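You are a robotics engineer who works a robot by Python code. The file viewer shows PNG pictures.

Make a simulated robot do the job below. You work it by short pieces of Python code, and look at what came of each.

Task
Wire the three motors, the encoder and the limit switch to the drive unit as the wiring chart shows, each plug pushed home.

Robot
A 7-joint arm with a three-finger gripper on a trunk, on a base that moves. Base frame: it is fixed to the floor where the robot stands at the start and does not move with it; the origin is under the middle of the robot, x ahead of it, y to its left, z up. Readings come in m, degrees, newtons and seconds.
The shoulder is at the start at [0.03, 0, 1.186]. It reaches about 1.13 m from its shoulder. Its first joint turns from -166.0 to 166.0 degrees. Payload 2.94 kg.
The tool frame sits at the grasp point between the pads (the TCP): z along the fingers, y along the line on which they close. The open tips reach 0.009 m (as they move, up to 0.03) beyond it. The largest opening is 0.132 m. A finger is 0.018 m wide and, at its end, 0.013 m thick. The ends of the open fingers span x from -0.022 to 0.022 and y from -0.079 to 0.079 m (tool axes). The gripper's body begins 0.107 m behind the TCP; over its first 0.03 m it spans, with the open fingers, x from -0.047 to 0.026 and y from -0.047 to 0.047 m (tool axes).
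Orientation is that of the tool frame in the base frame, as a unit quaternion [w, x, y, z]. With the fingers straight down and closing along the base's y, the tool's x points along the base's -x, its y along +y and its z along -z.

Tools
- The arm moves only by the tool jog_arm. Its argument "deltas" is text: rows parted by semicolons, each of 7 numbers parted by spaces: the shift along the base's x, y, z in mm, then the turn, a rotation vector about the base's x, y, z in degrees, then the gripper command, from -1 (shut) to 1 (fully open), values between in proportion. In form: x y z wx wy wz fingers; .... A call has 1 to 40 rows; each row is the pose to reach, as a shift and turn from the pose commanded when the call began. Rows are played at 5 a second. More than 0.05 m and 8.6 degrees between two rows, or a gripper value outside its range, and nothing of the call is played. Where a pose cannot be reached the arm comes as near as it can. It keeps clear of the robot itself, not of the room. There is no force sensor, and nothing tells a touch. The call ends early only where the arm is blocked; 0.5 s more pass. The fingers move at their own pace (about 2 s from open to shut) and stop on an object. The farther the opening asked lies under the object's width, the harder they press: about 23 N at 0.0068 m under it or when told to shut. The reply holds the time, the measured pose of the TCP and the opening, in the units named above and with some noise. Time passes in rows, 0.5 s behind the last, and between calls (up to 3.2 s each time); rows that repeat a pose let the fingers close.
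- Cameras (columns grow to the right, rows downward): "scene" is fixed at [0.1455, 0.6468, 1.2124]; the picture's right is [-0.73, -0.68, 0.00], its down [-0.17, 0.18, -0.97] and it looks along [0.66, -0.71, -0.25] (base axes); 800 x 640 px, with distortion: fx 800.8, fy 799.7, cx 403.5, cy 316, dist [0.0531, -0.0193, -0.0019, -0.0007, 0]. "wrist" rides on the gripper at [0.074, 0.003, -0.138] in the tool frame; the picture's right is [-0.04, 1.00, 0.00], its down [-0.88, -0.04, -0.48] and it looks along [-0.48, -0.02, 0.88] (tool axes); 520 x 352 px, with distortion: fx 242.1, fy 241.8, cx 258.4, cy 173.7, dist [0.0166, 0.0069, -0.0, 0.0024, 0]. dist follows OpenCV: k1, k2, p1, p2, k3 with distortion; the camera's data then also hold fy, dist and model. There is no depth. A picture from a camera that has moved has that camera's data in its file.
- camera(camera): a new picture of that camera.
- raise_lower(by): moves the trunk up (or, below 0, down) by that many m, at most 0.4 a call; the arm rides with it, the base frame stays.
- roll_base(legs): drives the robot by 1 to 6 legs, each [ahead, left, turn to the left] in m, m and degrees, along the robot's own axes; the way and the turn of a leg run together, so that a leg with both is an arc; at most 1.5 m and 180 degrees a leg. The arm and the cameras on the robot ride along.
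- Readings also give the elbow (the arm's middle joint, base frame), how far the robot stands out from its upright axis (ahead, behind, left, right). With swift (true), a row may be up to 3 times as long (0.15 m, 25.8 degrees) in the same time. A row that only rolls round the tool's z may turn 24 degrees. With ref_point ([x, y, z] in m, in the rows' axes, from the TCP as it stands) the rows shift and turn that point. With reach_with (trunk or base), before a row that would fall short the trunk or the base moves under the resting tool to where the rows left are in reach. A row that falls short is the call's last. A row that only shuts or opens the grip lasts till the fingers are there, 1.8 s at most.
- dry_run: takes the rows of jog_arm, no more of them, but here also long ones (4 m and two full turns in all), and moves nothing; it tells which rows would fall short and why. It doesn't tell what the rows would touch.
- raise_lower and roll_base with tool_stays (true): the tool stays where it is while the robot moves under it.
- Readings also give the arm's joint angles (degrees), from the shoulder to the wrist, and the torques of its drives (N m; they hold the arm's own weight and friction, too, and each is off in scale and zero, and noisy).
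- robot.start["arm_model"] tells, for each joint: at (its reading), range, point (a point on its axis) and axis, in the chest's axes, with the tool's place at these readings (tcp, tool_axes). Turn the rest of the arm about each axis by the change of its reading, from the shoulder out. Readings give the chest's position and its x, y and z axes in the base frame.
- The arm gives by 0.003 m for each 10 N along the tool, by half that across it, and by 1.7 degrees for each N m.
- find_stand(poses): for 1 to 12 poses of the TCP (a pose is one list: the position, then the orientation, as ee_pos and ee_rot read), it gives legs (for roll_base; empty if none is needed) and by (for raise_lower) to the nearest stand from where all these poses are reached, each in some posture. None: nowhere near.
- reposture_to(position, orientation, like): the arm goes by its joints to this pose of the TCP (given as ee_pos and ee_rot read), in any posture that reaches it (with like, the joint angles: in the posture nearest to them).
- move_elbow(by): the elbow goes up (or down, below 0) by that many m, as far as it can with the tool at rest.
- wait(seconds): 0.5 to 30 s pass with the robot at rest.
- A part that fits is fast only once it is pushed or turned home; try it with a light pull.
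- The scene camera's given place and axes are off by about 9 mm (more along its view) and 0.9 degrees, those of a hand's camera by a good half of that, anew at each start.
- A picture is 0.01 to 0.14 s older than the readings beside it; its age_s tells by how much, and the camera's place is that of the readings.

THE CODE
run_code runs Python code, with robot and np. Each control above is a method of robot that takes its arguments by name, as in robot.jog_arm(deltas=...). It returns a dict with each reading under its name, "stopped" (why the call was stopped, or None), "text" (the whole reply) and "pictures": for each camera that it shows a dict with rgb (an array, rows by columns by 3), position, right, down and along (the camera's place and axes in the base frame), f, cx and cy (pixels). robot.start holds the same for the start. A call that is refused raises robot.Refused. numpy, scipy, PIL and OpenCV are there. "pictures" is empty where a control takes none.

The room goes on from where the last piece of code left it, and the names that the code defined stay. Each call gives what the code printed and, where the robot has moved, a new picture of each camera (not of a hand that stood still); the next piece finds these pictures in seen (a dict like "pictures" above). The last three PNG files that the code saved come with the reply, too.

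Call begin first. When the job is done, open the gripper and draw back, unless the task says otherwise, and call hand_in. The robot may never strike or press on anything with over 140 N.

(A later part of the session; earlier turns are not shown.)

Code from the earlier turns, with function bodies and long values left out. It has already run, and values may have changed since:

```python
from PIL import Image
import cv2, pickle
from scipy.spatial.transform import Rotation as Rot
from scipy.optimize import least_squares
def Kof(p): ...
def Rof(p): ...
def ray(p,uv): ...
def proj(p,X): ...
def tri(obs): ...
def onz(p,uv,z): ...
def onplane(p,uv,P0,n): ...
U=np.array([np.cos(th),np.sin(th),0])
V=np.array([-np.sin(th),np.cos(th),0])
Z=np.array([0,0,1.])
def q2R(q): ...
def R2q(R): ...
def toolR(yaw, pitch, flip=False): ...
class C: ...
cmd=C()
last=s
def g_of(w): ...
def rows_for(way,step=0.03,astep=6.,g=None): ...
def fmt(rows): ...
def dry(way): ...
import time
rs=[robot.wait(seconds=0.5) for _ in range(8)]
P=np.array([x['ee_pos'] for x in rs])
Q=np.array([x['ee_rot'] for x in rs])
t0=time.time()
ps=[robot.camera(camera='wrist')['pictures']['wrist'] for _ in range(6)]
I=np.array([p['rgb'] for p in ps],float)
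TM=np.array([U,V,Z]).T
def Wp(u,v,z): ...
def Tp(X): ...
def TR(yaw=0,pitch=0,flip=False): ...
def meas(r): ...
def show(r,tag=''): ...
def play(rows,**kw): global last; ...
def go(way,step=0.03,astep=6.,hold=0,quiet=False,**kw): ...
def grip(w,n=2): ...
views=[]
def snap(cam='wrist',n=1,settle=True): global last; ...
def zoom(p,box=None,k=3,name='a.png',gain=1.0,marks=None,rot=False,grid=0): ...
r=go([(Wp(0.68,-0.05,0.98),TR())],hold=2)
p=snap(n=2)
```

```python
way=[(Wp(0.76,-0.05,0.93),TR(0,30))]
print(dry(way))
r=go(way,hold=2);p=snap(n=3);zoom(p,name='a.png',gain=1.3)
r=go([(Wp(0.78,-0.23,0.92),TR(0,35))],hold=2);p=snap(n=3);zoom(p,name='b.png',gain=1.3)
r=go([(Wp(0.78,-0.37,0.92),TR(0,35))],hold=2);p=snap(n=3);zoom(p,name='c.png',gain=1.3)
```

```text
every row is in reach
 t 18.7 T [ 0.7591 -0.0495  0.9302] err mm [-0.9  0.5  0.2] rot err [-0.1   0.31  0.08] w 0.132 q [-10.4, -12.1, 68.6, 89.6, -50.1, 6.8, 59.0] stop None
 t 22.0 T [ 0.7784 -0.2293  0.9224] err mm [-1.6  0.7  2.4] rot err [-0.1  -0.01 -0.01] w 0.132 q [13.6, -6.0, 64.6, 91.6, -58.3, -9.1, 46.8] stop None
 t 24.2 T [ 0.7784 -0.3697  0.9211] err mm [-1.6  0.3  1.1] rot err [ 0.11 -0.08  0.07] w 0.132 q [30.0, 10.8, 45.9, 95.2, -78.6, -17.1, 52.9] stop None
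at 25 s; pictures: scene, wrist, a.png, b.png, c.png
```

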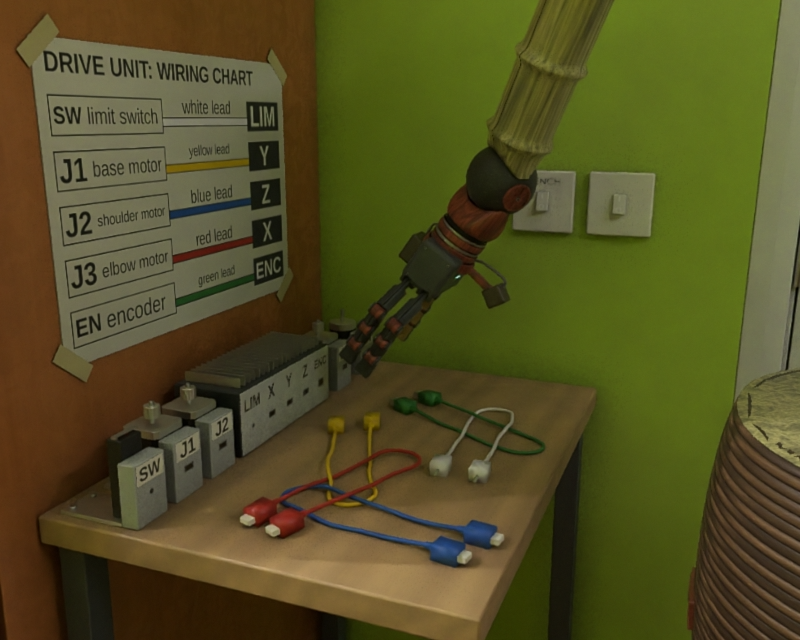

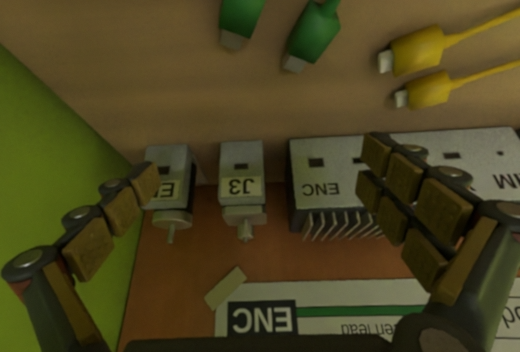

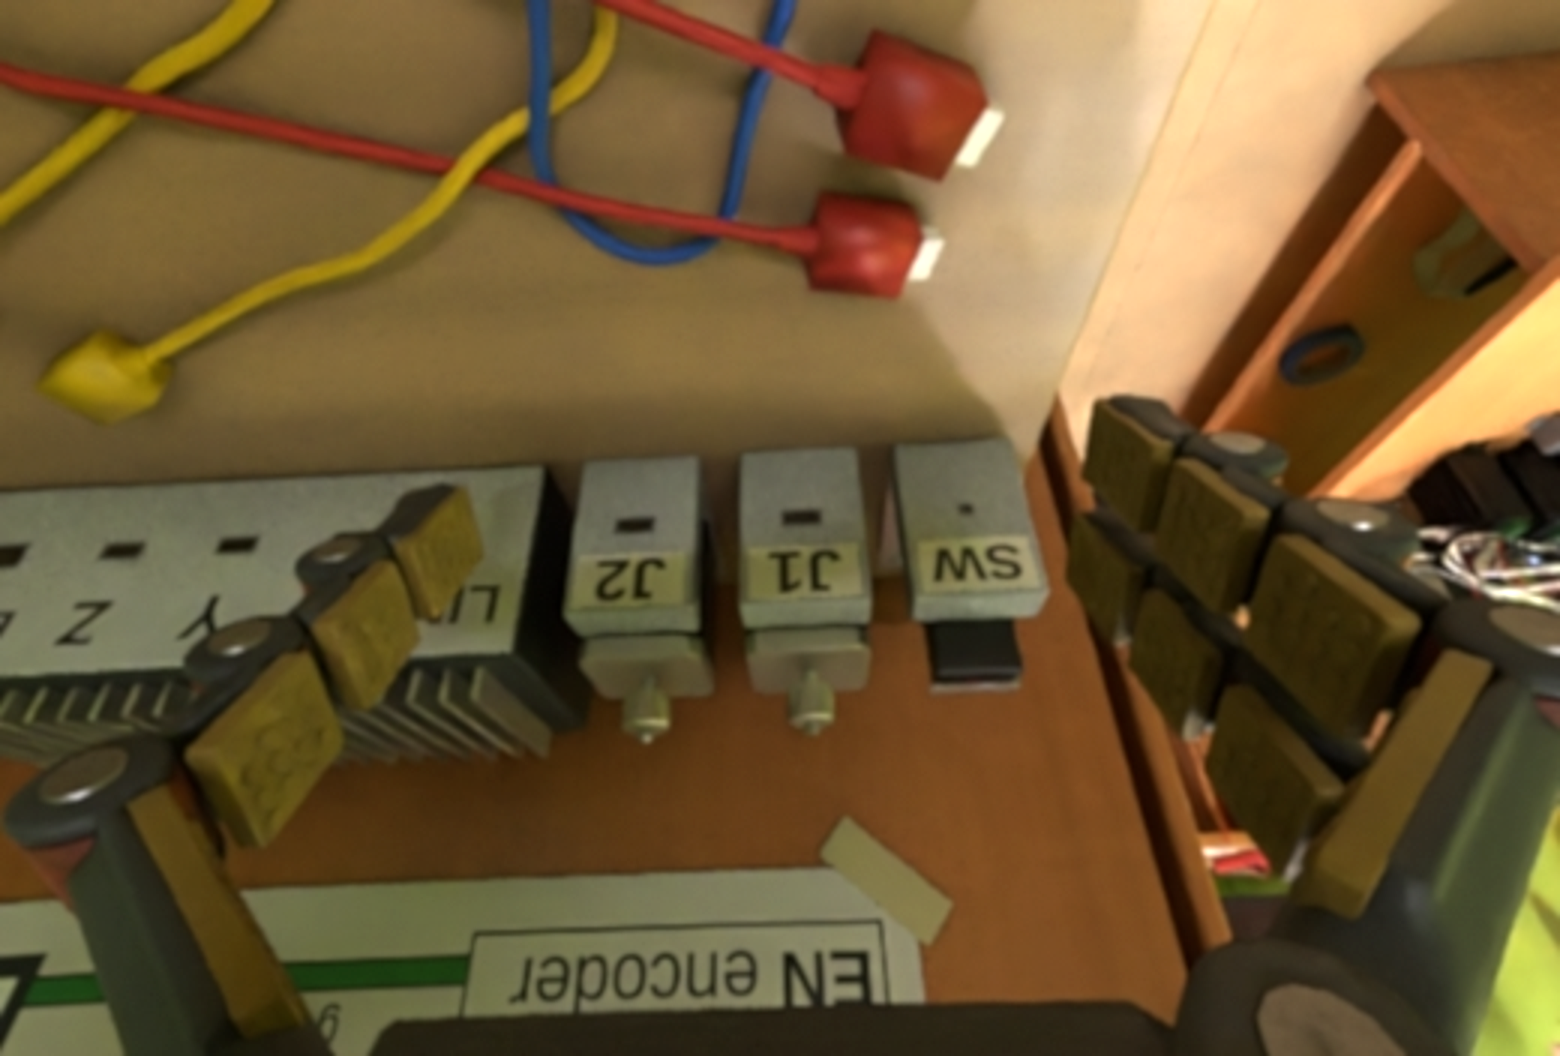

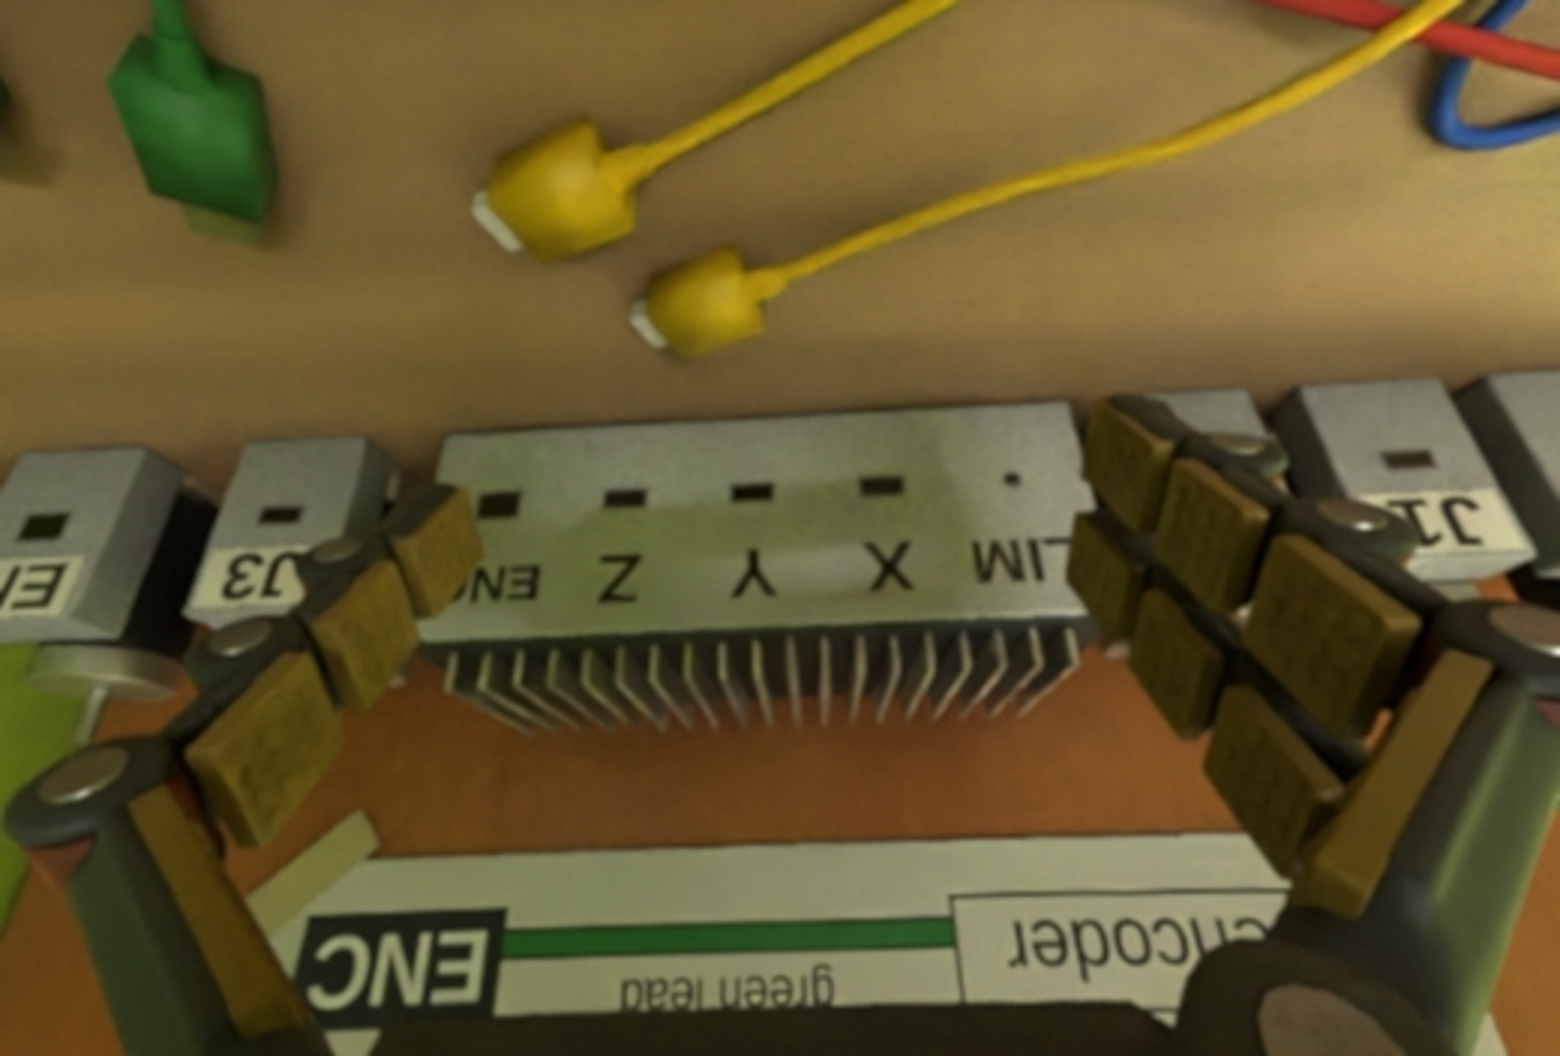

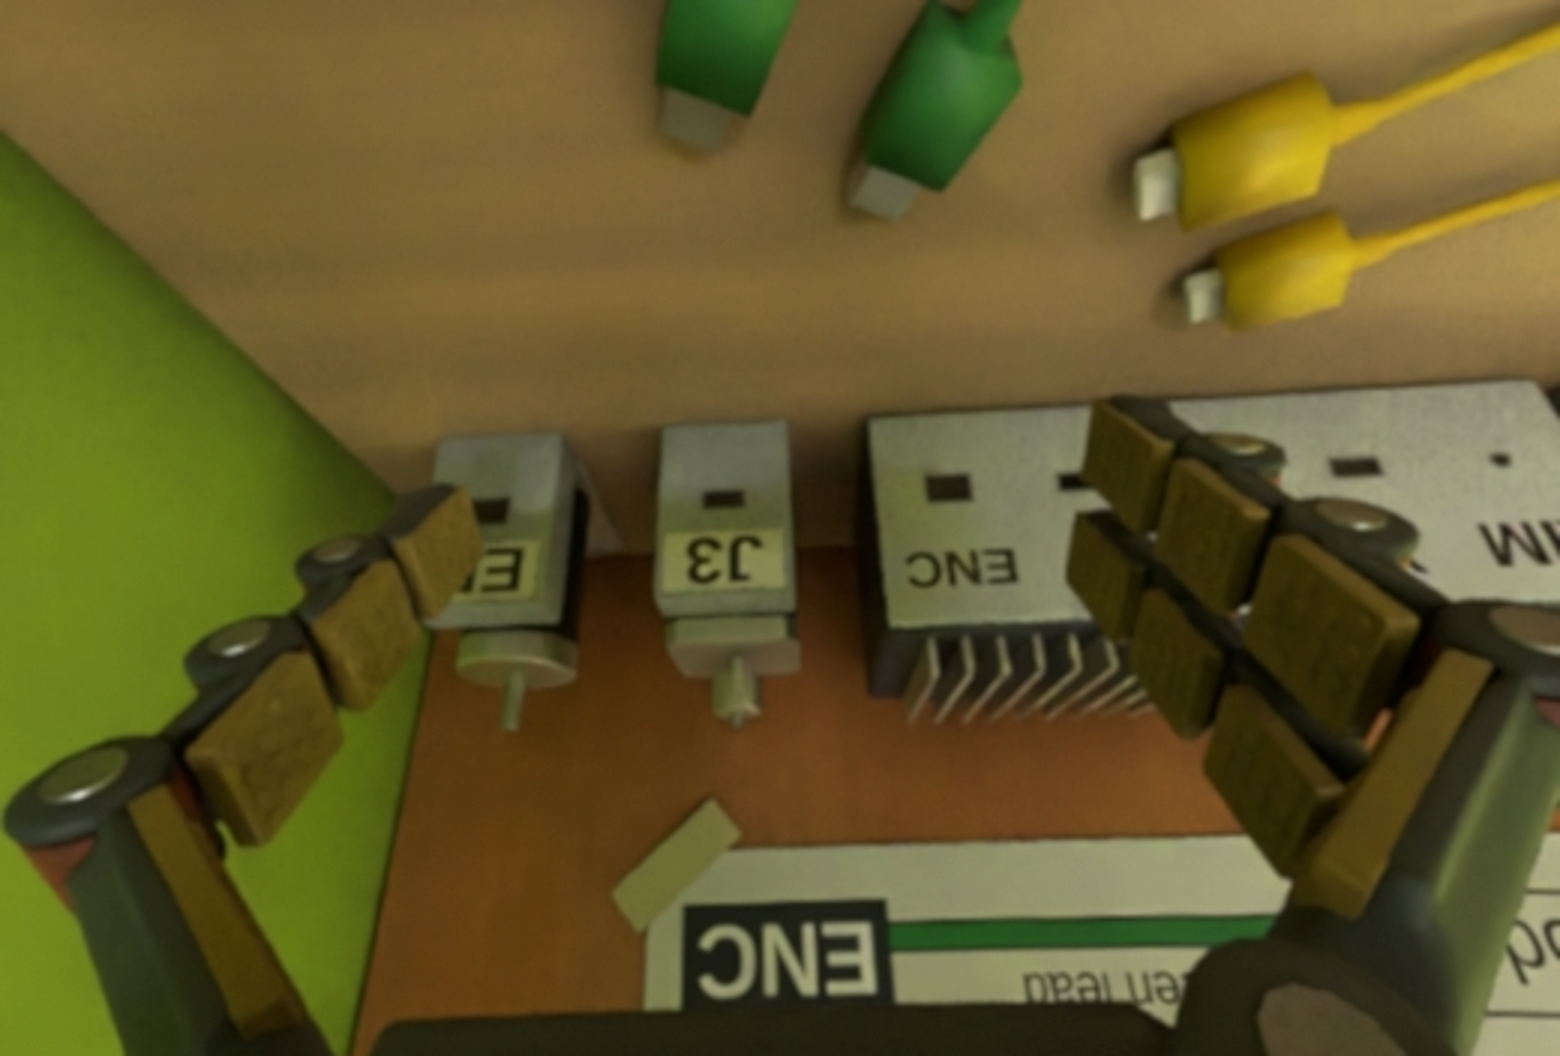

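```python
def rollR(R,deg,ax): return Rot.from_rotvec(np.radians(deg)*np.array(ax)).as_matrix()@R
poses=[(Wp(0.74,-0.33,0.96),TR(-30,20)),(Wp(0.74,-0.30,0.98),TR(-55,5)),(Wp(0.74,-0.25,0.98),TR(0,0)),(Wp(0.74,-0.25,0.98),TR(50,5)),(Wp(0.75,-0.12,0.96),TR(35,20)),
 (Wp(0.74,-0.05,0.98),TR(60,0)),(Wp(0.74,-0.08,0.97),TR(-45,10)),(Wp(0.74,-0.18,0.97),rollR(TR(0,10),20,U)),(Wp(0.74,-0.18,0.97),rollR(TR(0,10),-20,U)),(Wp(0.79,-0.15,0.94),TR(0,0))]
print(dry(poses))
go([(Wp(0.75,-0.33,0.96),TR(0,25))])
for P_ in poses:
    r=go([P_],hold=2)
    if r['stopped']: break
    p=snap(n=2)
ims=[v['rgb'] for v in views[-10:]]
Image.fromarray(np.vstack([np.hstack(ims[i:i+3]+[np.zeros_like(ims[0])]*(3-len(ims[i:i+3]))) for i in range(0,10,3)])).save('a.png')
```

```text
would fall short: row 2, 3, 4, 5, 6, 7, 8, 9, 10, 11, 14, 15, 16, 17, 18, 19, 20, 21, 22, 24, 25, 26, 27 (row 2: the arm can't take that pose from this posture; short by 0.022 m and 11.0 degrees; another posture of the arm reaches the last pose; with reach_with the robot looks for a place from which the rows are in reach)
 t 25.7 T [ 0.7485 -0.3307  0.9613] err mm [-1.5 -0.7  1.3] rot err [-0.1  -0.23 -0.01] w 0.132 q [25.2, 23.3, 8.8, 119.9, -113.8, -11.3, 91.2] stop None
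 t 27.1 T [ 0.743 -0.33   0.96 ] err mm [3. 0. 0.] rot err [-0.35 -2.09 11.66] w 0.132 q [21.3, 31.8, -8.5, 129.3, -163.8, -5.5, 161.5] stop None
 t 28.2 T [ 0.7411 -0.3302  0.96  ] err mm [  1.1 -30.2 -20. ] rot err [ -9.65 -14.11  35.64] w 0.132 q [21.3, 31.8, -8.6, 129.1, -164.1, -6.1, 162.4] stop None
 t 31.3 T [ 0.742  -0.2797  0.9601] err mm [  2.  -29.7 -19.9] rot err [  9.21 -15.74  35.16] w 0.132 q [23.9, 34.0, -6.4, 119.6, -145.6, -31.2, 91.3] stop None
 t 34.8 T [ 0.7399 -0.2793  0.9608] err mm [ -0.1 -29.3 -19.2] rot err [16.29 -5.37 35.68] w 0.132 q [25.1, 40.0, -6.3, 108.7, -153.5, -49.8, 49.6] stop None
 t 37.0 T [ 0.7505 -0.1489  0.9401] err mm [  0.5 -28.9 -19.9] rot err [  6.36 -14.85  36.06] w 0.132 q [18.0, 33.3, 1.8, 121.2, -110.6, -36.3, 27.0] stop None
 t 39.8 T [ 0.7416 -0.0773  0.96  ] err mm [  1.6 -27.3 -20. ] rot err [18.26  0.27 35.03] w 0.132 q [3.0, 36.3, -4.6, 112.4, -155.9, -44.9, 63.2] stop None
 t 44.6 T [ 0.741  -0.1095  0.9501] err mm [  1.  -29.5 -19.9] rot err [ -9.15 -13.39  36.06] w 0.132 q [-6.0, 10.5, 27.5, 117.0, -89.5, 8.3, 102.2] stop None
 t 48.2 T [ 0.7413 -0.2097  0.9505] err mm [  1.3 -29.7 -19.5] rot err [  2.94 -27.24  28.35] w 0.132 q [26.9, 9.0, 46.3, 94.0, -115.9, -45.0, 67.7] stop None
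 t 51.4 T [ 0.742  -0.2086  0.9495] err mm [  2.  -28.6 -20.5] rot err [ 6.01 -3.49 39.04] w 0.132 q [9.1, 18.3, 15.8, 120.9, -163.6, -3.2, 115.2] stop None
 t 53.3 T [ 0.7887 -0.1805  0.9194] err mm [ -1.3 -30.5 -20.6] rot err [ 11.88 -16.7   33.44] w 0.1322 q [13.4, 25.8, 22.1, 100.6, -139.2, -28.8, 97.0] stop None
at 54 s; pictures: scene, wrist, a.png
```

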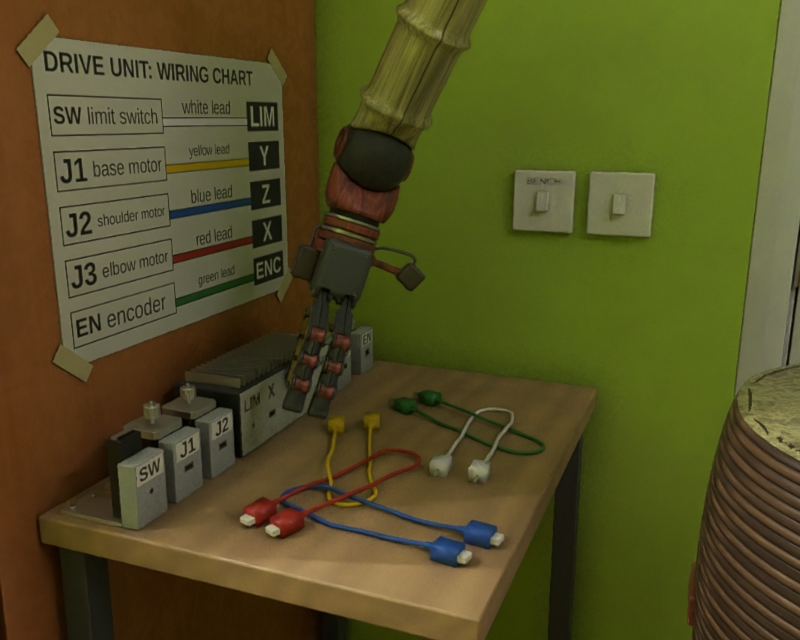

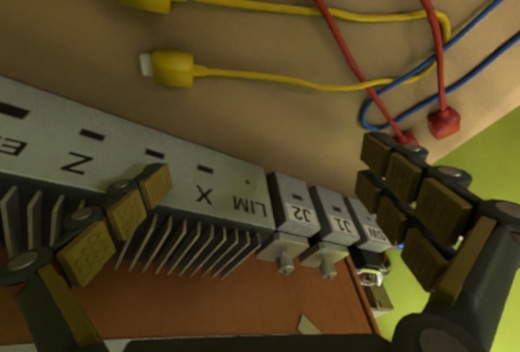

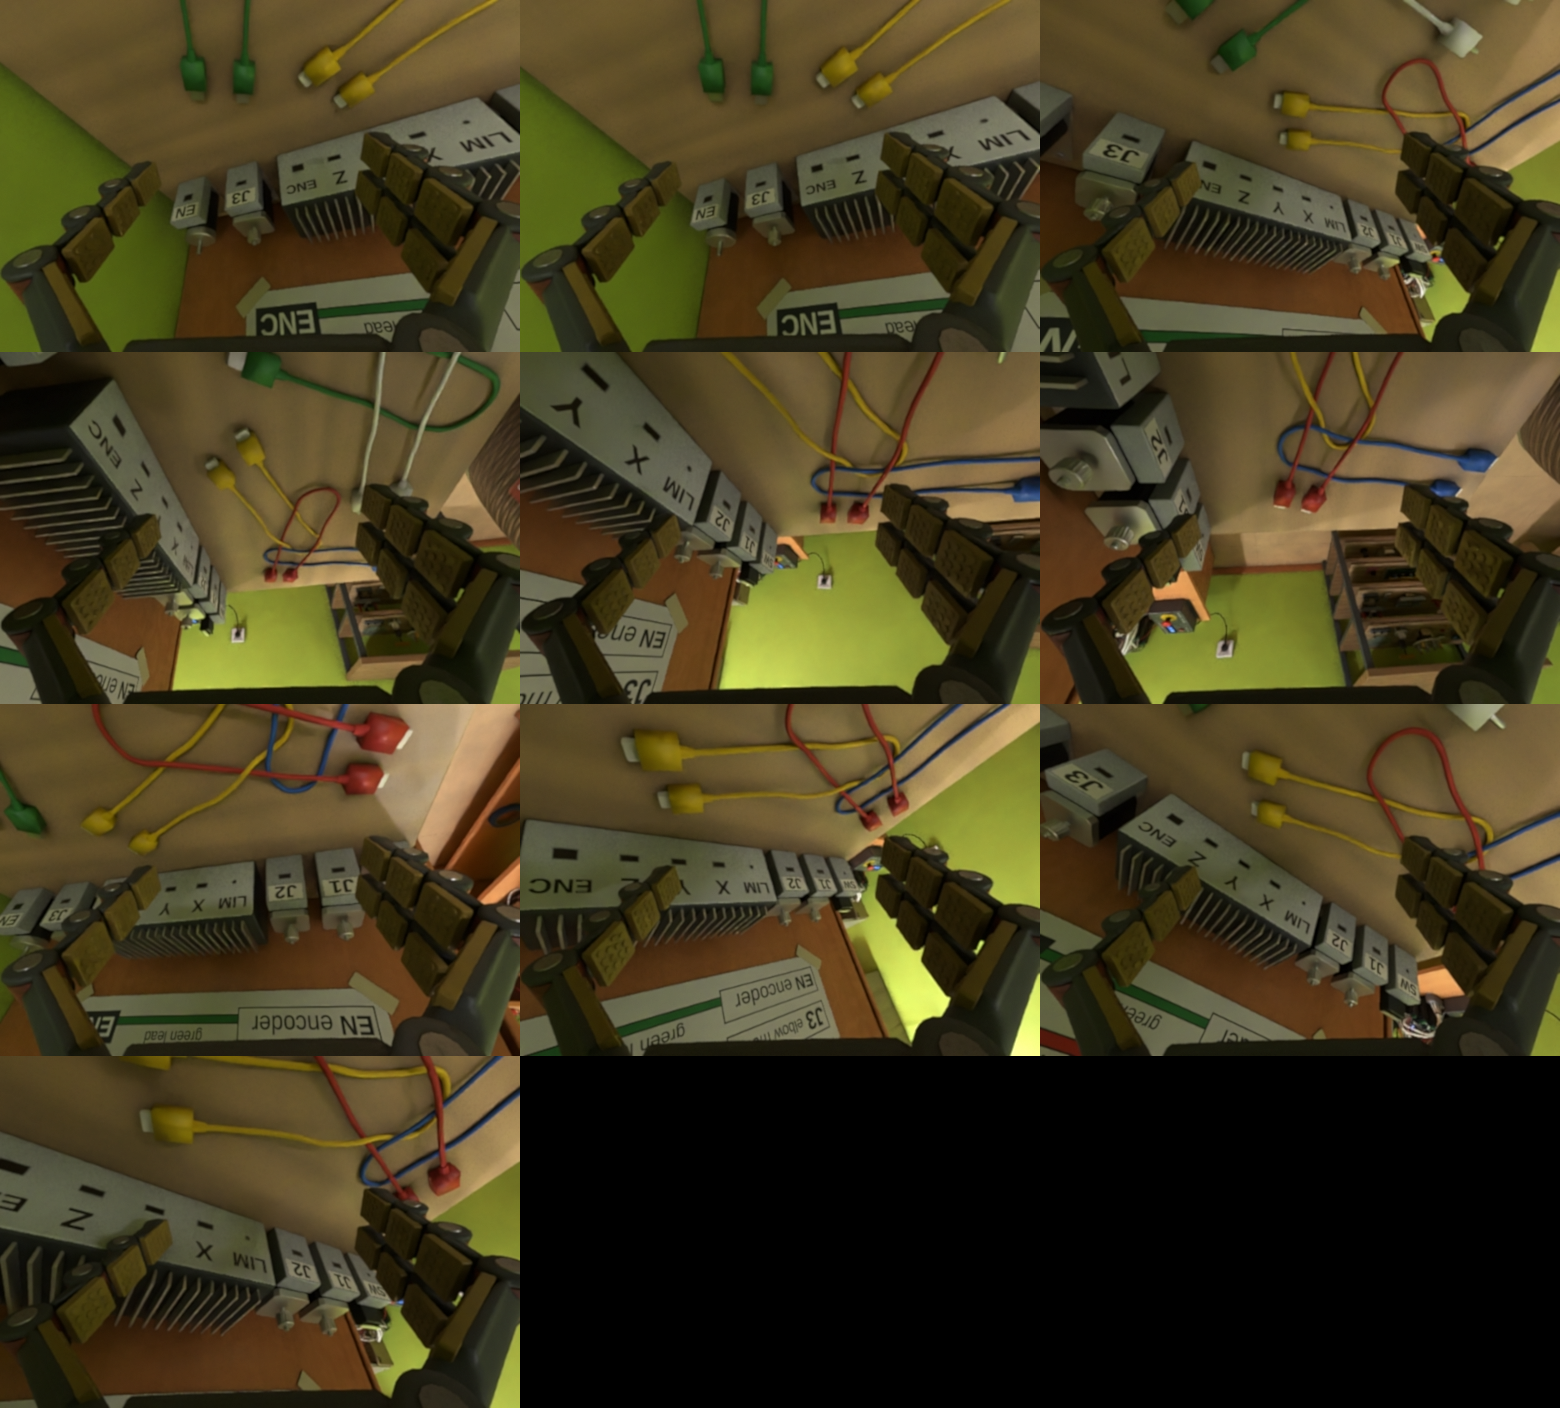

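```python
print(last['text'])
def resync():
    global last
    last=robot.wait(seconds=0.5); cmd.p,cmd.R=meas(last)
class Off(Exception): pass
def play(rows,check=True,tol=0.008,**kw):
    global last
    r=None
    if check and len(rows)<=40:
        t=robot.dry_run(deltas=fmt(rows))['text']
        if 'every row is in reach' not in t: raise Off('dry run: '+t)
    while rows:
        part,rows=rows[:40],rows[40:]
        if check and r is not None or (check and rows):
            t=robot.dry_run(deltas=fmt(part))['text']
            if 'every row is in reach' not in t: raise Off('dry run: '+t)
        r=robot.jog_arm(deltas=fmt(part),**kw); last=r
        cmd.p,cmd.R,cmd.g=part[-1]
        p,R=meas(r)
        e=np.linalg.norm(p-cmd.p);a=np.degrees(np.linalg.norm(Rot.from_matrix(R@cmd.R.T).as_rotvec()))
        if r['stopped'] or 'short' in r['text'] or e>tol or a>3:
            print(r['text']);show(r); cmd.p,cmd.R=p,R
            raise Off('move did not finish as asked; bookkeeping set to measured pose')
    return r
resync()
r=go([(cmd.p-0.03*U+0.02*Z,cmd.R),(cmd.p-0.08*U+0.09*Z,cmd.R)])
print(r['text'])
```

```text
time_s: 53.8
ee_pos: [0.8015, 0.1141, 0.9192]
ee_rot: [0.122, -0.453, 0.874, 0.126]
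gripper_width: 0.1327
joint angles: [13.4, 25.8, 22.1, 100.6, -139.1, -28.8, 96.9]
joint torques: [-1.79, -28.58, -23.77, -11.58, 0.87, -0.32, -0.15]
elbow: [0.5211, -0.0086, 1.5055]
trunk travel left (down, up): [-0.248, 0.292]
robot x, y, heading: [0.2051, -0.0606, 21.1]
stands out: [0.667, 0.3, 0.273, 0.27]
chest position: [0.2109, -0.0577, 1.183]
chest axes: [[0.9333, 0.3591, -0.0042], [-0.3591, 0.9333, 0.0005], [0.0041, 0.0011, 1.0]]
 t 56.5 T [ 0.7095 -0.1801  1.0091] err mm [ 0.6  0.3 -0.3] rot err [-0.17 -0.22  0.63] w 0.1322 q [15.7, 10.8, 19.6, 114.0, -143.7, -32.8, 99.4] stop None
time_s: 56.5
ee_pos: [0.7269, 0.0861, 1.0091]
ee_rot: [0.123, -0.458, 0.871, 0.125]
gripper_width: 0.1322
joint angles: [15.7, 10.8, 19.6, 114.0, -143.7, -32.8, 99.4]
joint torques: [0.34, -20.13, -20.45, -10.15, 0.45, -0.39, 0.28]
elbow: [0.4226, -0.03, 1.5745]
joints allow a turn about the tool's z of: [70.0, -280.0]
trunk travel left (down, up): [-0.248, 0.292]
robot x, y, heading: [0.205, -0.0606, 21.1]
stands out: [0.594, 0.3, 0.274, 0.27]
chest position: [0.2102, -0.0571, 1.183]
chest axes: [[0.9333, 0.3591, -0.0039], [-0.3591, 0.9333, -0.0001], [0.0035, 0.0015, 1.0]]
at 56 s; pictures: scene, wrist
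```

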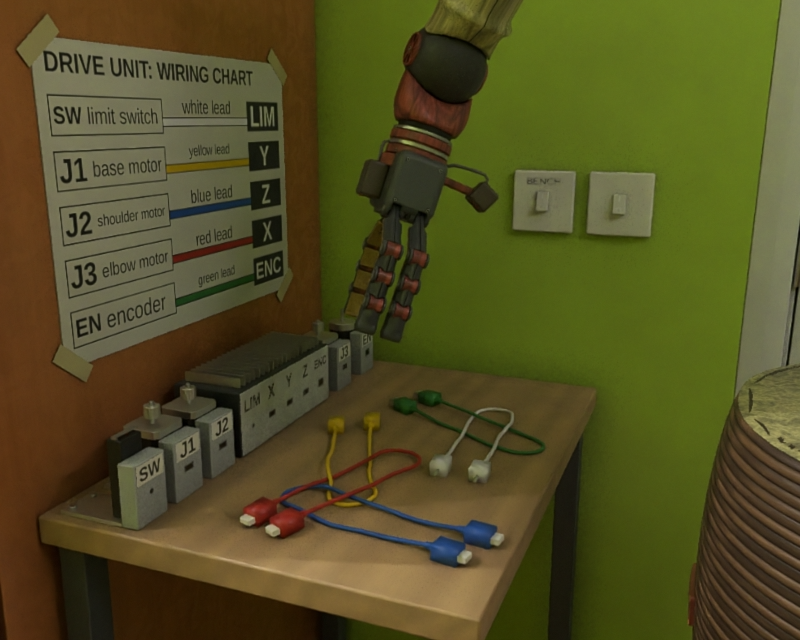

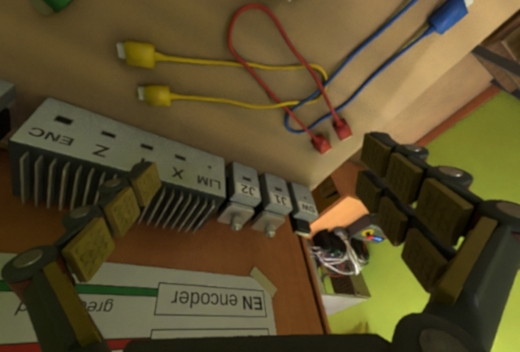

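```python
r=go([(Wp(0.62,-0.15,1.10),cmd.R)])
def repost(p,R,like):
    global last
    r=robot.reposture_to(position=[float(x) for x in p],orientation=[float(x) for x in R2q(R)],like=like); last=r
    cmd.p,cmd.R=np.array(p),R; show(r,'repost'); return r
r=repost(Wp(0.62,-0.15,1.10),TR(),[2.7,0,25,110,0,45,-2.7])
print(r['text'])
```

```text
t 58.0 T [ 0.623  -0.1487  1.0999] err mm [ 3.   1.3 -0.1] rot err [-0.17 -0.22  0.63] w 0.1322 q [14.6, -5.5, 14.5, 126.8, -150.2, -39.8, 108.4] stop None
repost t 64.0 T [ 0.6186 -0.1495  1.101 ] err mm [-1.4  0.5  1. ] rot err [-0.28  0.4   0.2 ] w 0.1322 q [3.1, -2.9, 16.0, 118.3, -0.2, 48.7, -3.0] stop None
time_s: 64.0
ee_pos: [0.6311, 0.0821, 1.101]
ee_rot: [-0.003, -0.184, 0.983, -0.003]
gripper_width: 0.1322
joint angles: [3.1, -2.9, 16.0, 118.3, -0.2, 48.7, -3.0]
joint torques: [0.39, -14.63, -18.94, -12.21, 0.19, 0.05, 0.11]
elbow: [0.3107, -0.0207, 1.6151]
trunk travel left (down, up): [-0.248, 0.292]
robot x, y, heading: [0.2051, -0.0606, 21.1]
stands out: [0.504, 0.3, 0.276, 0.27]
chest position: [0.2095, -0.0571, 1.1795]
chest axes: [[0.9333, 0.3591, -0.0031], [-0.3591, 0.9333, -0.0008], [0.0026, 0.0019, 1.0]]
at 64 s; pictures: scene, wrist
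```

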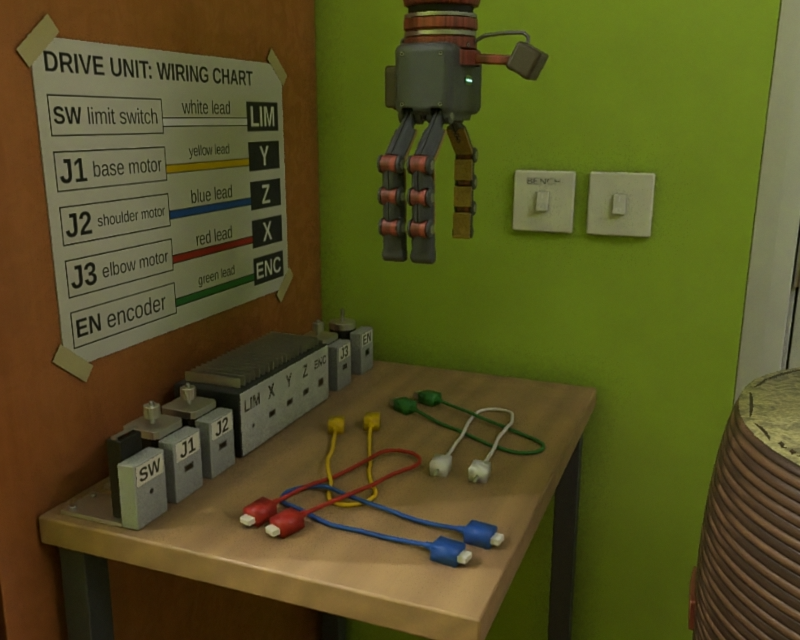

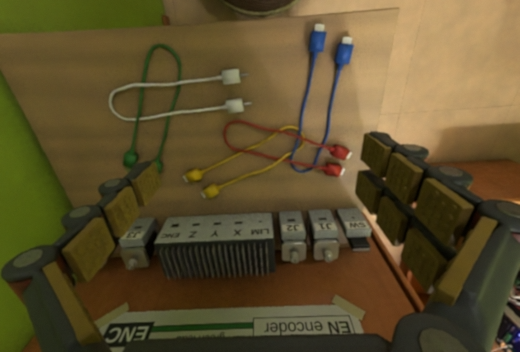

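```python
Rs=[v['ee'][1].T@Rof(v) for v in views];ts=np.array([v['ee'][1].T@(v['position']-v['ee'][0]) for v in views])
Rn=Rot.from_matrix(np.array(Rs)).mean().as_matrix();tn=ts.mean(0)
print(Rn,tn,ts.std(0),np.degrees([np.linalg.norm(Rot.from_matrix(x@Rn.T).as_rotvec()) for x in Rs]).round(2))
k3=lambda x,y:((x+0.5)/3-0.5,(y+0.5)/3-0.5)
man={'EN':[(1,423,757),(4,43,526)],'J3':[(1,591,749),(4,280,515),(5,724,498)],'ENC':[(0,411,751),(1,750,742),(5,949,488),(4,499,504)],'Z':[(0,501,746),(1,842,738),(4,625,498)],'Y':[(0,591,741),(1,933,734),(4,752,492)],
'X':[(0,682,737),(1,1026,730),(4,881,486)],'LIM':[(0,772,733),(1,1121,726),(4,1012,479)],'J2':[(0,906,727),(2,678,737),(3,635,525)],'J1':[(0,1040,722),(2,808,731),(3,801,517),(4,1408,459)],'SW':[(2,936,725),(3,965,509)]}
SK={}
for n,o in man.items():
    X,e=tri([(views[i],k3(a,b)) for i,a,b in o]);SK[n]=X;print(n,Tp(X),e)
def gray(p): return p['rgb'].astype(np.float32).mean(2)
def blob(p,X,n,Rad=None):
    sz={'EN':(13,9.5),'ENC':(13,9.5),'LIM':(4.5,4.5),'SW':(4.5,4.5)}.get(n,(13,5.5))
    cs=[X+V*a*sz[0]/2000+Z*b*sz[1]/2000 for a,b in((-1,-1),(1,-1),(1,1),(-1,1))]
    if ((X-p['position'])@p['along'])<0.03: return None
    c=proj(p,X)[0];H,Wd=p['rgb'].shape[:2]
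    if not(8<c[0]<Wd-8 and 6<c[1]<H-6): return None
    # rectify the face plane round the socket
    res=0.25e-3;hw=sz[0]/2000+0.0055;hh=sz[1]/2000+0.0045
    a=np.arange(-hw,hw,res);b=np.arange(-hh,hh,res);A,B=np.meshgrid(a,b)
    uv=proj(p,X+A.reshape(-1,1)*V+B.reshape(-1,1)*Z).astype(np.float32)
    if uv[:,0].min()<0 or uv[:,0].max()>Wd-1 or uv[:,1].min()<0 or uv[:,1].max()>H-1: return None
    G=cv2.remap(gray(p),uv[:,0].reshape(A.shape),uv[:,1].reshape(A.shape),cv2.INTER_CUBIC)
    rgb=cv2.remap(p['rgb'],uv[:,0].reshape(A.shape),uv[:,1].reshape(A.shape),cv2.INTER_CUBIC)
    bg=np.percentile(G,65);lo=G.min()
    m=(G<(bg+lo)/2).astype(np.uint8);N,lab,st,ce=cv2.connectedComponentsWithStats(m)
    if N<2: return None
    i=1+np.argmin(np.linalg.norm(ce[1:]-np.array([A.shape[1]/2,A.shape[0]/2]),axis=1))
    x,y,w,h,ar=st[i]
    ok=not(x==0 or y==0 or x+w==A.shape[1] or y+h==A.shape[0])
    ex=sz[0]*sz[1]*16
    ok=ok and 0.5*ex<ar<2.2*ex and bg>50 and (bg-lo)>18
    mm=cv2.dilate((lab==i).astype(np.uint8),np.ones((7,7),np.uint8))>0
    wgt=np.clip((bg-G)/(bg-lo)*1.6-0.3,0,1)*mm
    ca,cb=(wgt*A).sum()/wgt.sum(),(wgt*B).sum()/wgt.sum()
    return dict(ok=ok,uv=proj(p,X+ca*V+cb*Z)[0],img=rgb,wh=(w/4,h/4),off=(ca,cb))
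def detect_all(vs,SK):
    obs=[];M=np.zeros((len(vs)*80,10*100,3),np.uint8)
    for j,v in enumerate(vs):
        for i,(n,X) in enumerate(SK.items()):
            b=blob(v,X,n)
            if b is None: continue
            im=b['img'].copy()
            if not b['ok']: im[:3]=(255,0,0)
            else: obs.append((v['id'],n,b['uv'],b['wh']))
            M[j*80:j*80+im.shape[0],i*100:i*100+im.shape[1]]=im
    return obs,M
obs,M=detect_all(views,SK);Image.fromarray(M).save('a.png');print(len(obs))
```

```text
[[-0.0432 -0.8788 -0.4753]
 [ 0.9991 -0.0378 -0.0208]
 [ 0.0003 -0.4758  0.8796]] [ 0.0754  0.004  -0.1374] [0.0009 0.0009 0.0009] [0.29 0.16 0.17 0.13 0.17 0.13 0.11 0.15 0.12 0.09 0.17 0.06 0.13 0.16 0.07 0.1 ]
EN [ 0.8388 -0.4618  0.8833] [array([-0.3, -0.7]), array([1.1, 0.8])]
J3 [ 0.8381 -0.3873  0.8819] [array([-0.2, -1.2]), array([ 1.2, -0.1]), array([-0.5,  1.6])]
ENC [ 0.837  -0.3174  0.8822] [array([ 0.7, -0.8]), array([-0.5, -1.1]), array([-0.6,  1.8]), array([0.8, 0.6])]
Z [ 0.8363 -0.2774  0.8828] [array([ 0.5, -0.3]), array([-0.8, -0.7]), array([0.5, 1.3])]
Y [ 0.836  -0.2377  0.8823] [array([ 0.5, -0.1]), array([-0.6, -0.7]), array([0.2, 1.1])]
X [ 0.8357 -0.1976  0.8819] [array([ 0.4, -0.1]), array([-0.6, -0.6]), array([0.1, 1. ])]
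LIM [ 0.8344 -0.1579  0.8823] [array([ 0.6, -0.3]), array([-0.8, -0.7]), array([-0.1,  1.4])]
J2 [ 0.8368 -0.1004  0.8796] [array([-0.3,  0.3]), array([-0.1, -0.8]), array([0.6, 0.6])]
J1 [ 0.8333 -0.0428  0.8812] [array([ 0. , -0.4]), array([-0.1, -1.2]), array([0.7, 0.8]), array([-1.4,  1.4])]
SW [0.84   0.014  0.8752] [array([-0.2,  0.1]), array([ 0.2, -0.1])]
96
at 64 s; pictures: a.png
```

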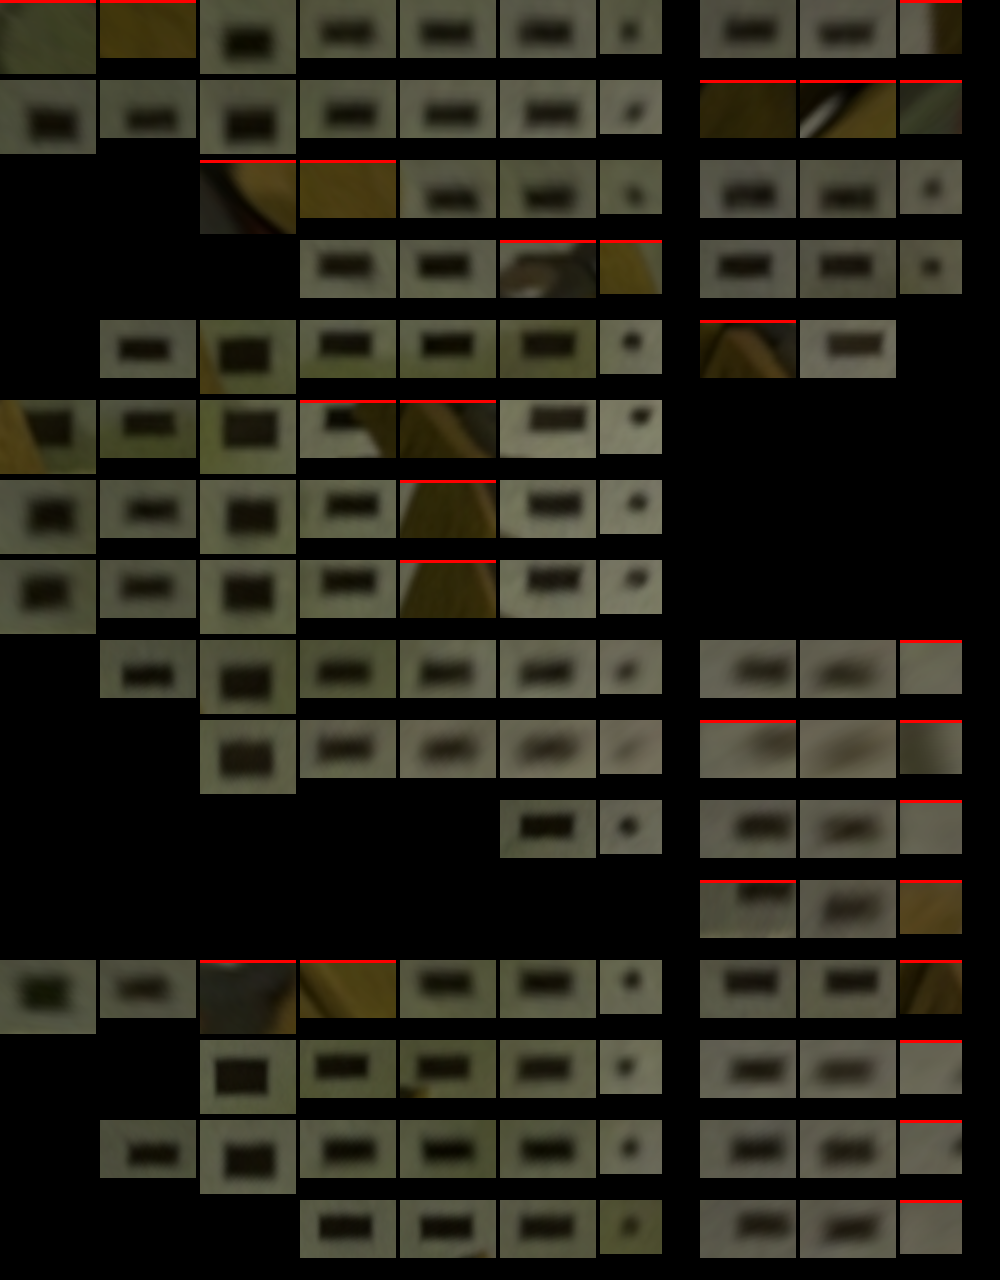

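```python
names=list(SK)
def corr(p,x,mode='cam'):
    q=dict(p)
    if mode=='cam': R0=Rof(p);P0=np.array(p['position'])
    else: R0=p['ee'][1]@Rn;P0=p['ee'][0]+p['ee'][1]@tn
    R=R0@Rot.from_rotvec(x[:3]).as_matrix()
    q['position']=P0+R0@x[3:6];q['right'],q['down'],q['along']=R.T
    return q
def ba(obs,mode,x0=None):
    def f(x):
        cs={i:corr(views[i],x[:6],mode) for i in set(o[0] for o in obs)}
        return np.concatenate([proj(cs[i],x[6+3*names.index(n):9+3*names.index(n)])[0]-uv for i,n,uv,_ in obs])
    x=np.r_[np.zeros(6),np.concatenate([SK[n] for n in names])]
    so=least_squares(f,x,loss='soft_l1',f_scale=0.3,x_scale=0.001)
    res=f(so.x);J=so.jac;cov=np.linalg.inv(J.T@J)*np.mean(res**2)
    print(mode,'rms',np.sqrt(np.mean(res**2)),'rot',np.degrees(so.x[:3]),'t',so.x[3:6]*1000,'sd',np.degrees(np.sqrt(np.diag(cov))[:3]),np.sqrt(np.diag(cov))[3:6]*1000)
    return so.x,res
xe,_=ba(obs,'ee');xc,res=ba(obs,'cam')
for i,n in enumerate(names): print(n,Tp(xc[6+3*i:9+3*i]),Tp(xe[6+3*i:9+3*i]))
res=res.reshape(-1,2)
for i in range(len(views)):
    m=[k for k,o in enumerate(obs) if o[0]==i]
    if m: print(i,len(m),res[m].mean(0).round(2),res[m].std(0).round(2))
```

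```text
ee rms 0.6114052350125763 rot [0.4681 0.0872 0.3323] t [-0.6266  1.265   2.2087] sd [0.1658 0.1391 0.075 ] [0.751  1.1913 0.6038]
cam rms 0.4123370021776065 rot [ 0.3841 -0.0188  0.1508] t [0.6412 0.0899 2.6144] sd [0.0827 0.072  0.0541] [0.4132 0.5703 0.2571]
EN [ 0.8388 -0.4606  0.8797] [ 0.8401 -0.4625  0.8788]
J3 [ 0.8383 -0.3865  0.8796] [ 0.8395 -0.3876  0.8792]
ENC [ 0.8366 -0.317   0.8802] [ 0.8387 -0.3179  0.8791]
Z [ 0.8368 -0.277   0.8794] [ 0.8385 -0.2777  0.8789]
Y [ 0.836  -0.2371  0.8796] [ 0.837  -0.2375  0.8796]
X [ 0.8351 -0.1972  0.8796] [ 0.8364 -0.1978  0.8795]
LIM [ 0.8346 -0.1572  0.8794] [ 0.8361 -0.1578  0.8794]
J2 [ 0.8339 -0.0994  0.8791] [ 0.8354 -0.0996  0.8793]
J1 [ 0.8328 -0.0428  0.879 ] [ 0.8347 -0.0425  0.8796]
SW [0.8356 0.013  0.8763] [0.8314 0.0117 0.8812]
0 7 [0.42 0.26] [0.18 0.2 ]
1 7 [-0.21 -0.19] [0.33 0.12]
2 6 [-0.14 -0.28] [0.17 0.18]
3 5 [0.01 0.27] [0.21 0.22]
4 7 [ 0.2  -0.19] [0.16 0.07]
5 5 [-0.11  0.7 ] [0.34 0.28]
6 6 [-0.74 -0.07] [0.19 0.16]
7 6 [0.25 0.41] [0.24 0.19]
8 8 [ 0.31 -0.32] [0.16 0.14]
9 6 [-0.46  0.3 ] [0.31 0.2 ]
10 4 [-0.16 -0.08] [0.07 0.04]
11 1 [-0.85  0.01] [0. 0.]
12 7 [-0.14  0.89] [0.18 0.11]
13 7 [ 0.15 -0.27] [0.1  0.07]
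14 8 [ 0.6  -0.02] [0.38 0.31]
15 6 [-0.19 -0.12] [0.07 0.06]
at 64 s; pictures: none, as the robot has not moved
```

```python
th=np.radians(21.8);U=np.array([np.cos(th),np.sin(th),0]);V=np.array([-np.sin(th),np.cos(th),0]);TM=np.array([U,V,Z]).T
def TR(yaw=0,pitch=0,flip=False): return toolR(21.8+yaw,pitch,flip)
for i,n in enumerate(names): SK[n]=xc[6+3*i:9+3*i].copy()
SK['SW']=Wp(Tp(SK['J1'])[0],Tp(SK['SW'])[1],0.8793)
print({n:Tp(X) for n,X in SK.items()})
HE=xc[:6].copy()
grip(0.022,n=6)
poses=[(Wp(0.58,0.05,1.0),TR(-25,0)),(Wp(0.58,0.05,1.0),TR(65,0)),(Wp(0.70,-0.05,0.93),TR(0,0)),(Wp(0.70,-0.35,0.93),TR(0,0)),(Wp(0.76,-0.2,1.08),TR(30,0))]
i0=len(views)
for P_ in poses:
    r=go([P_],hold=2);ps=snap('scene',n=2);pw=snap(n=1,settle=False)
def cropat(p,X,hw,hh):
    c=proj(p,X)[0];return (c[0]-hw,c[1]-hh,c[0]+hw,c[1]+hh)
a=[zoom(views[i],cropat(views[i],views[i]['ee'][0]+0.07*Z,90,140),k=4,name=None,gain=1.6,marks=proj(views[i],[views[i]['ee'][0]]),grid=20) for i in (i0,i0+2)]
Image.fromarray(np.hstack(a)).save('a.png')
zoom(views[i0+5],name='b.png',gain=1.3,marks=proj(corr(views[i0+5],HE),[views[i0+5]['ee'][0]]))
```

```text
{'EN': array([ 0.8323, -0.4723,  0.8797]), 'J3': array([ 0.8328, -0.3982,  0.8796]), 'ENC': array([ 0.8321, -0.3286,  0.8802]), 'Z': array([ 0.8329, -0.2887,  0.8794]), 'Y': array([ 0.8326, -0.2488,  0.8796]), 'X': array([ 0.8322, -0.2088,  0.8796]), 'LIM': array([ 0.8323, -0.1689,  0.8794]), 'J2': array([ 0.8324, -0.111 ,  0.8791]), 'J1': array([ 0.8322, -0.0544,  0.879 ]), 'SW': array([0.8322, 0.0014, 0.8793])}
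grip t 66.8 T [ 0.6178 -0.1592  1.0995] err mm [ 0.  -0.6 -0.5] rot err [-0.27 -0.18  0.2 ] w 0.0223 q [3.1, -3.3, 16.2, 118.7, -0.1, 48.1, -3.1] stop None
 t 69.0 T [0.5801 0.0482 0.9996] err mm [ 0.1 -1.8 -0.4] rot err [ 0.06 -0.15 -0.12] w 0.0223 q [-26.0, 2.7, 23.5, 119.2, 0.1, 34.3, 50.3] stop None
 t 72.9 T [0.5806 0.0485 0.9994] err mm [ 0.6 -1.5 -0.6] rot err [ 0.19 -0.17 -0.04] w 0.0223 q [-26.0, 2.4, 24.2, 118.6, 0.3, 34.4, -40.1] stop None
 t 76.2 T [ 0.6992 -0.0505  0.9298] err mm [-0.8 -0.5 -0.2] rot err [ 0.23 -0.04 -0.01] w 0.0223 q [-9.7, 16.9, 26.0, 105.2, 0.5, 31.6, 8.5] stop None
 t 80.0 T [ 0.6987 -0.3496  0.9294] err mm [-1.3  0.4 -0.6] rot err [ 0.13  0.09 -0.01] w 0.0223 q [23.0, 20.9, 25.2, 98.8, 0.2, 35.0, -24.0] stop None
 t 83.4 T [ 0.7595 -0.1995  1.0806] err mm [-0.5  0.5  0.6] rot err [-0.23 -0.02 -0.1 ] w 0.0223 q [6.4, 13.6, 17.7, 95.8, 0.0, 52.6, -37.1] stop None
at 84 s; pictures: scene, wrist, a.png, b.png
```

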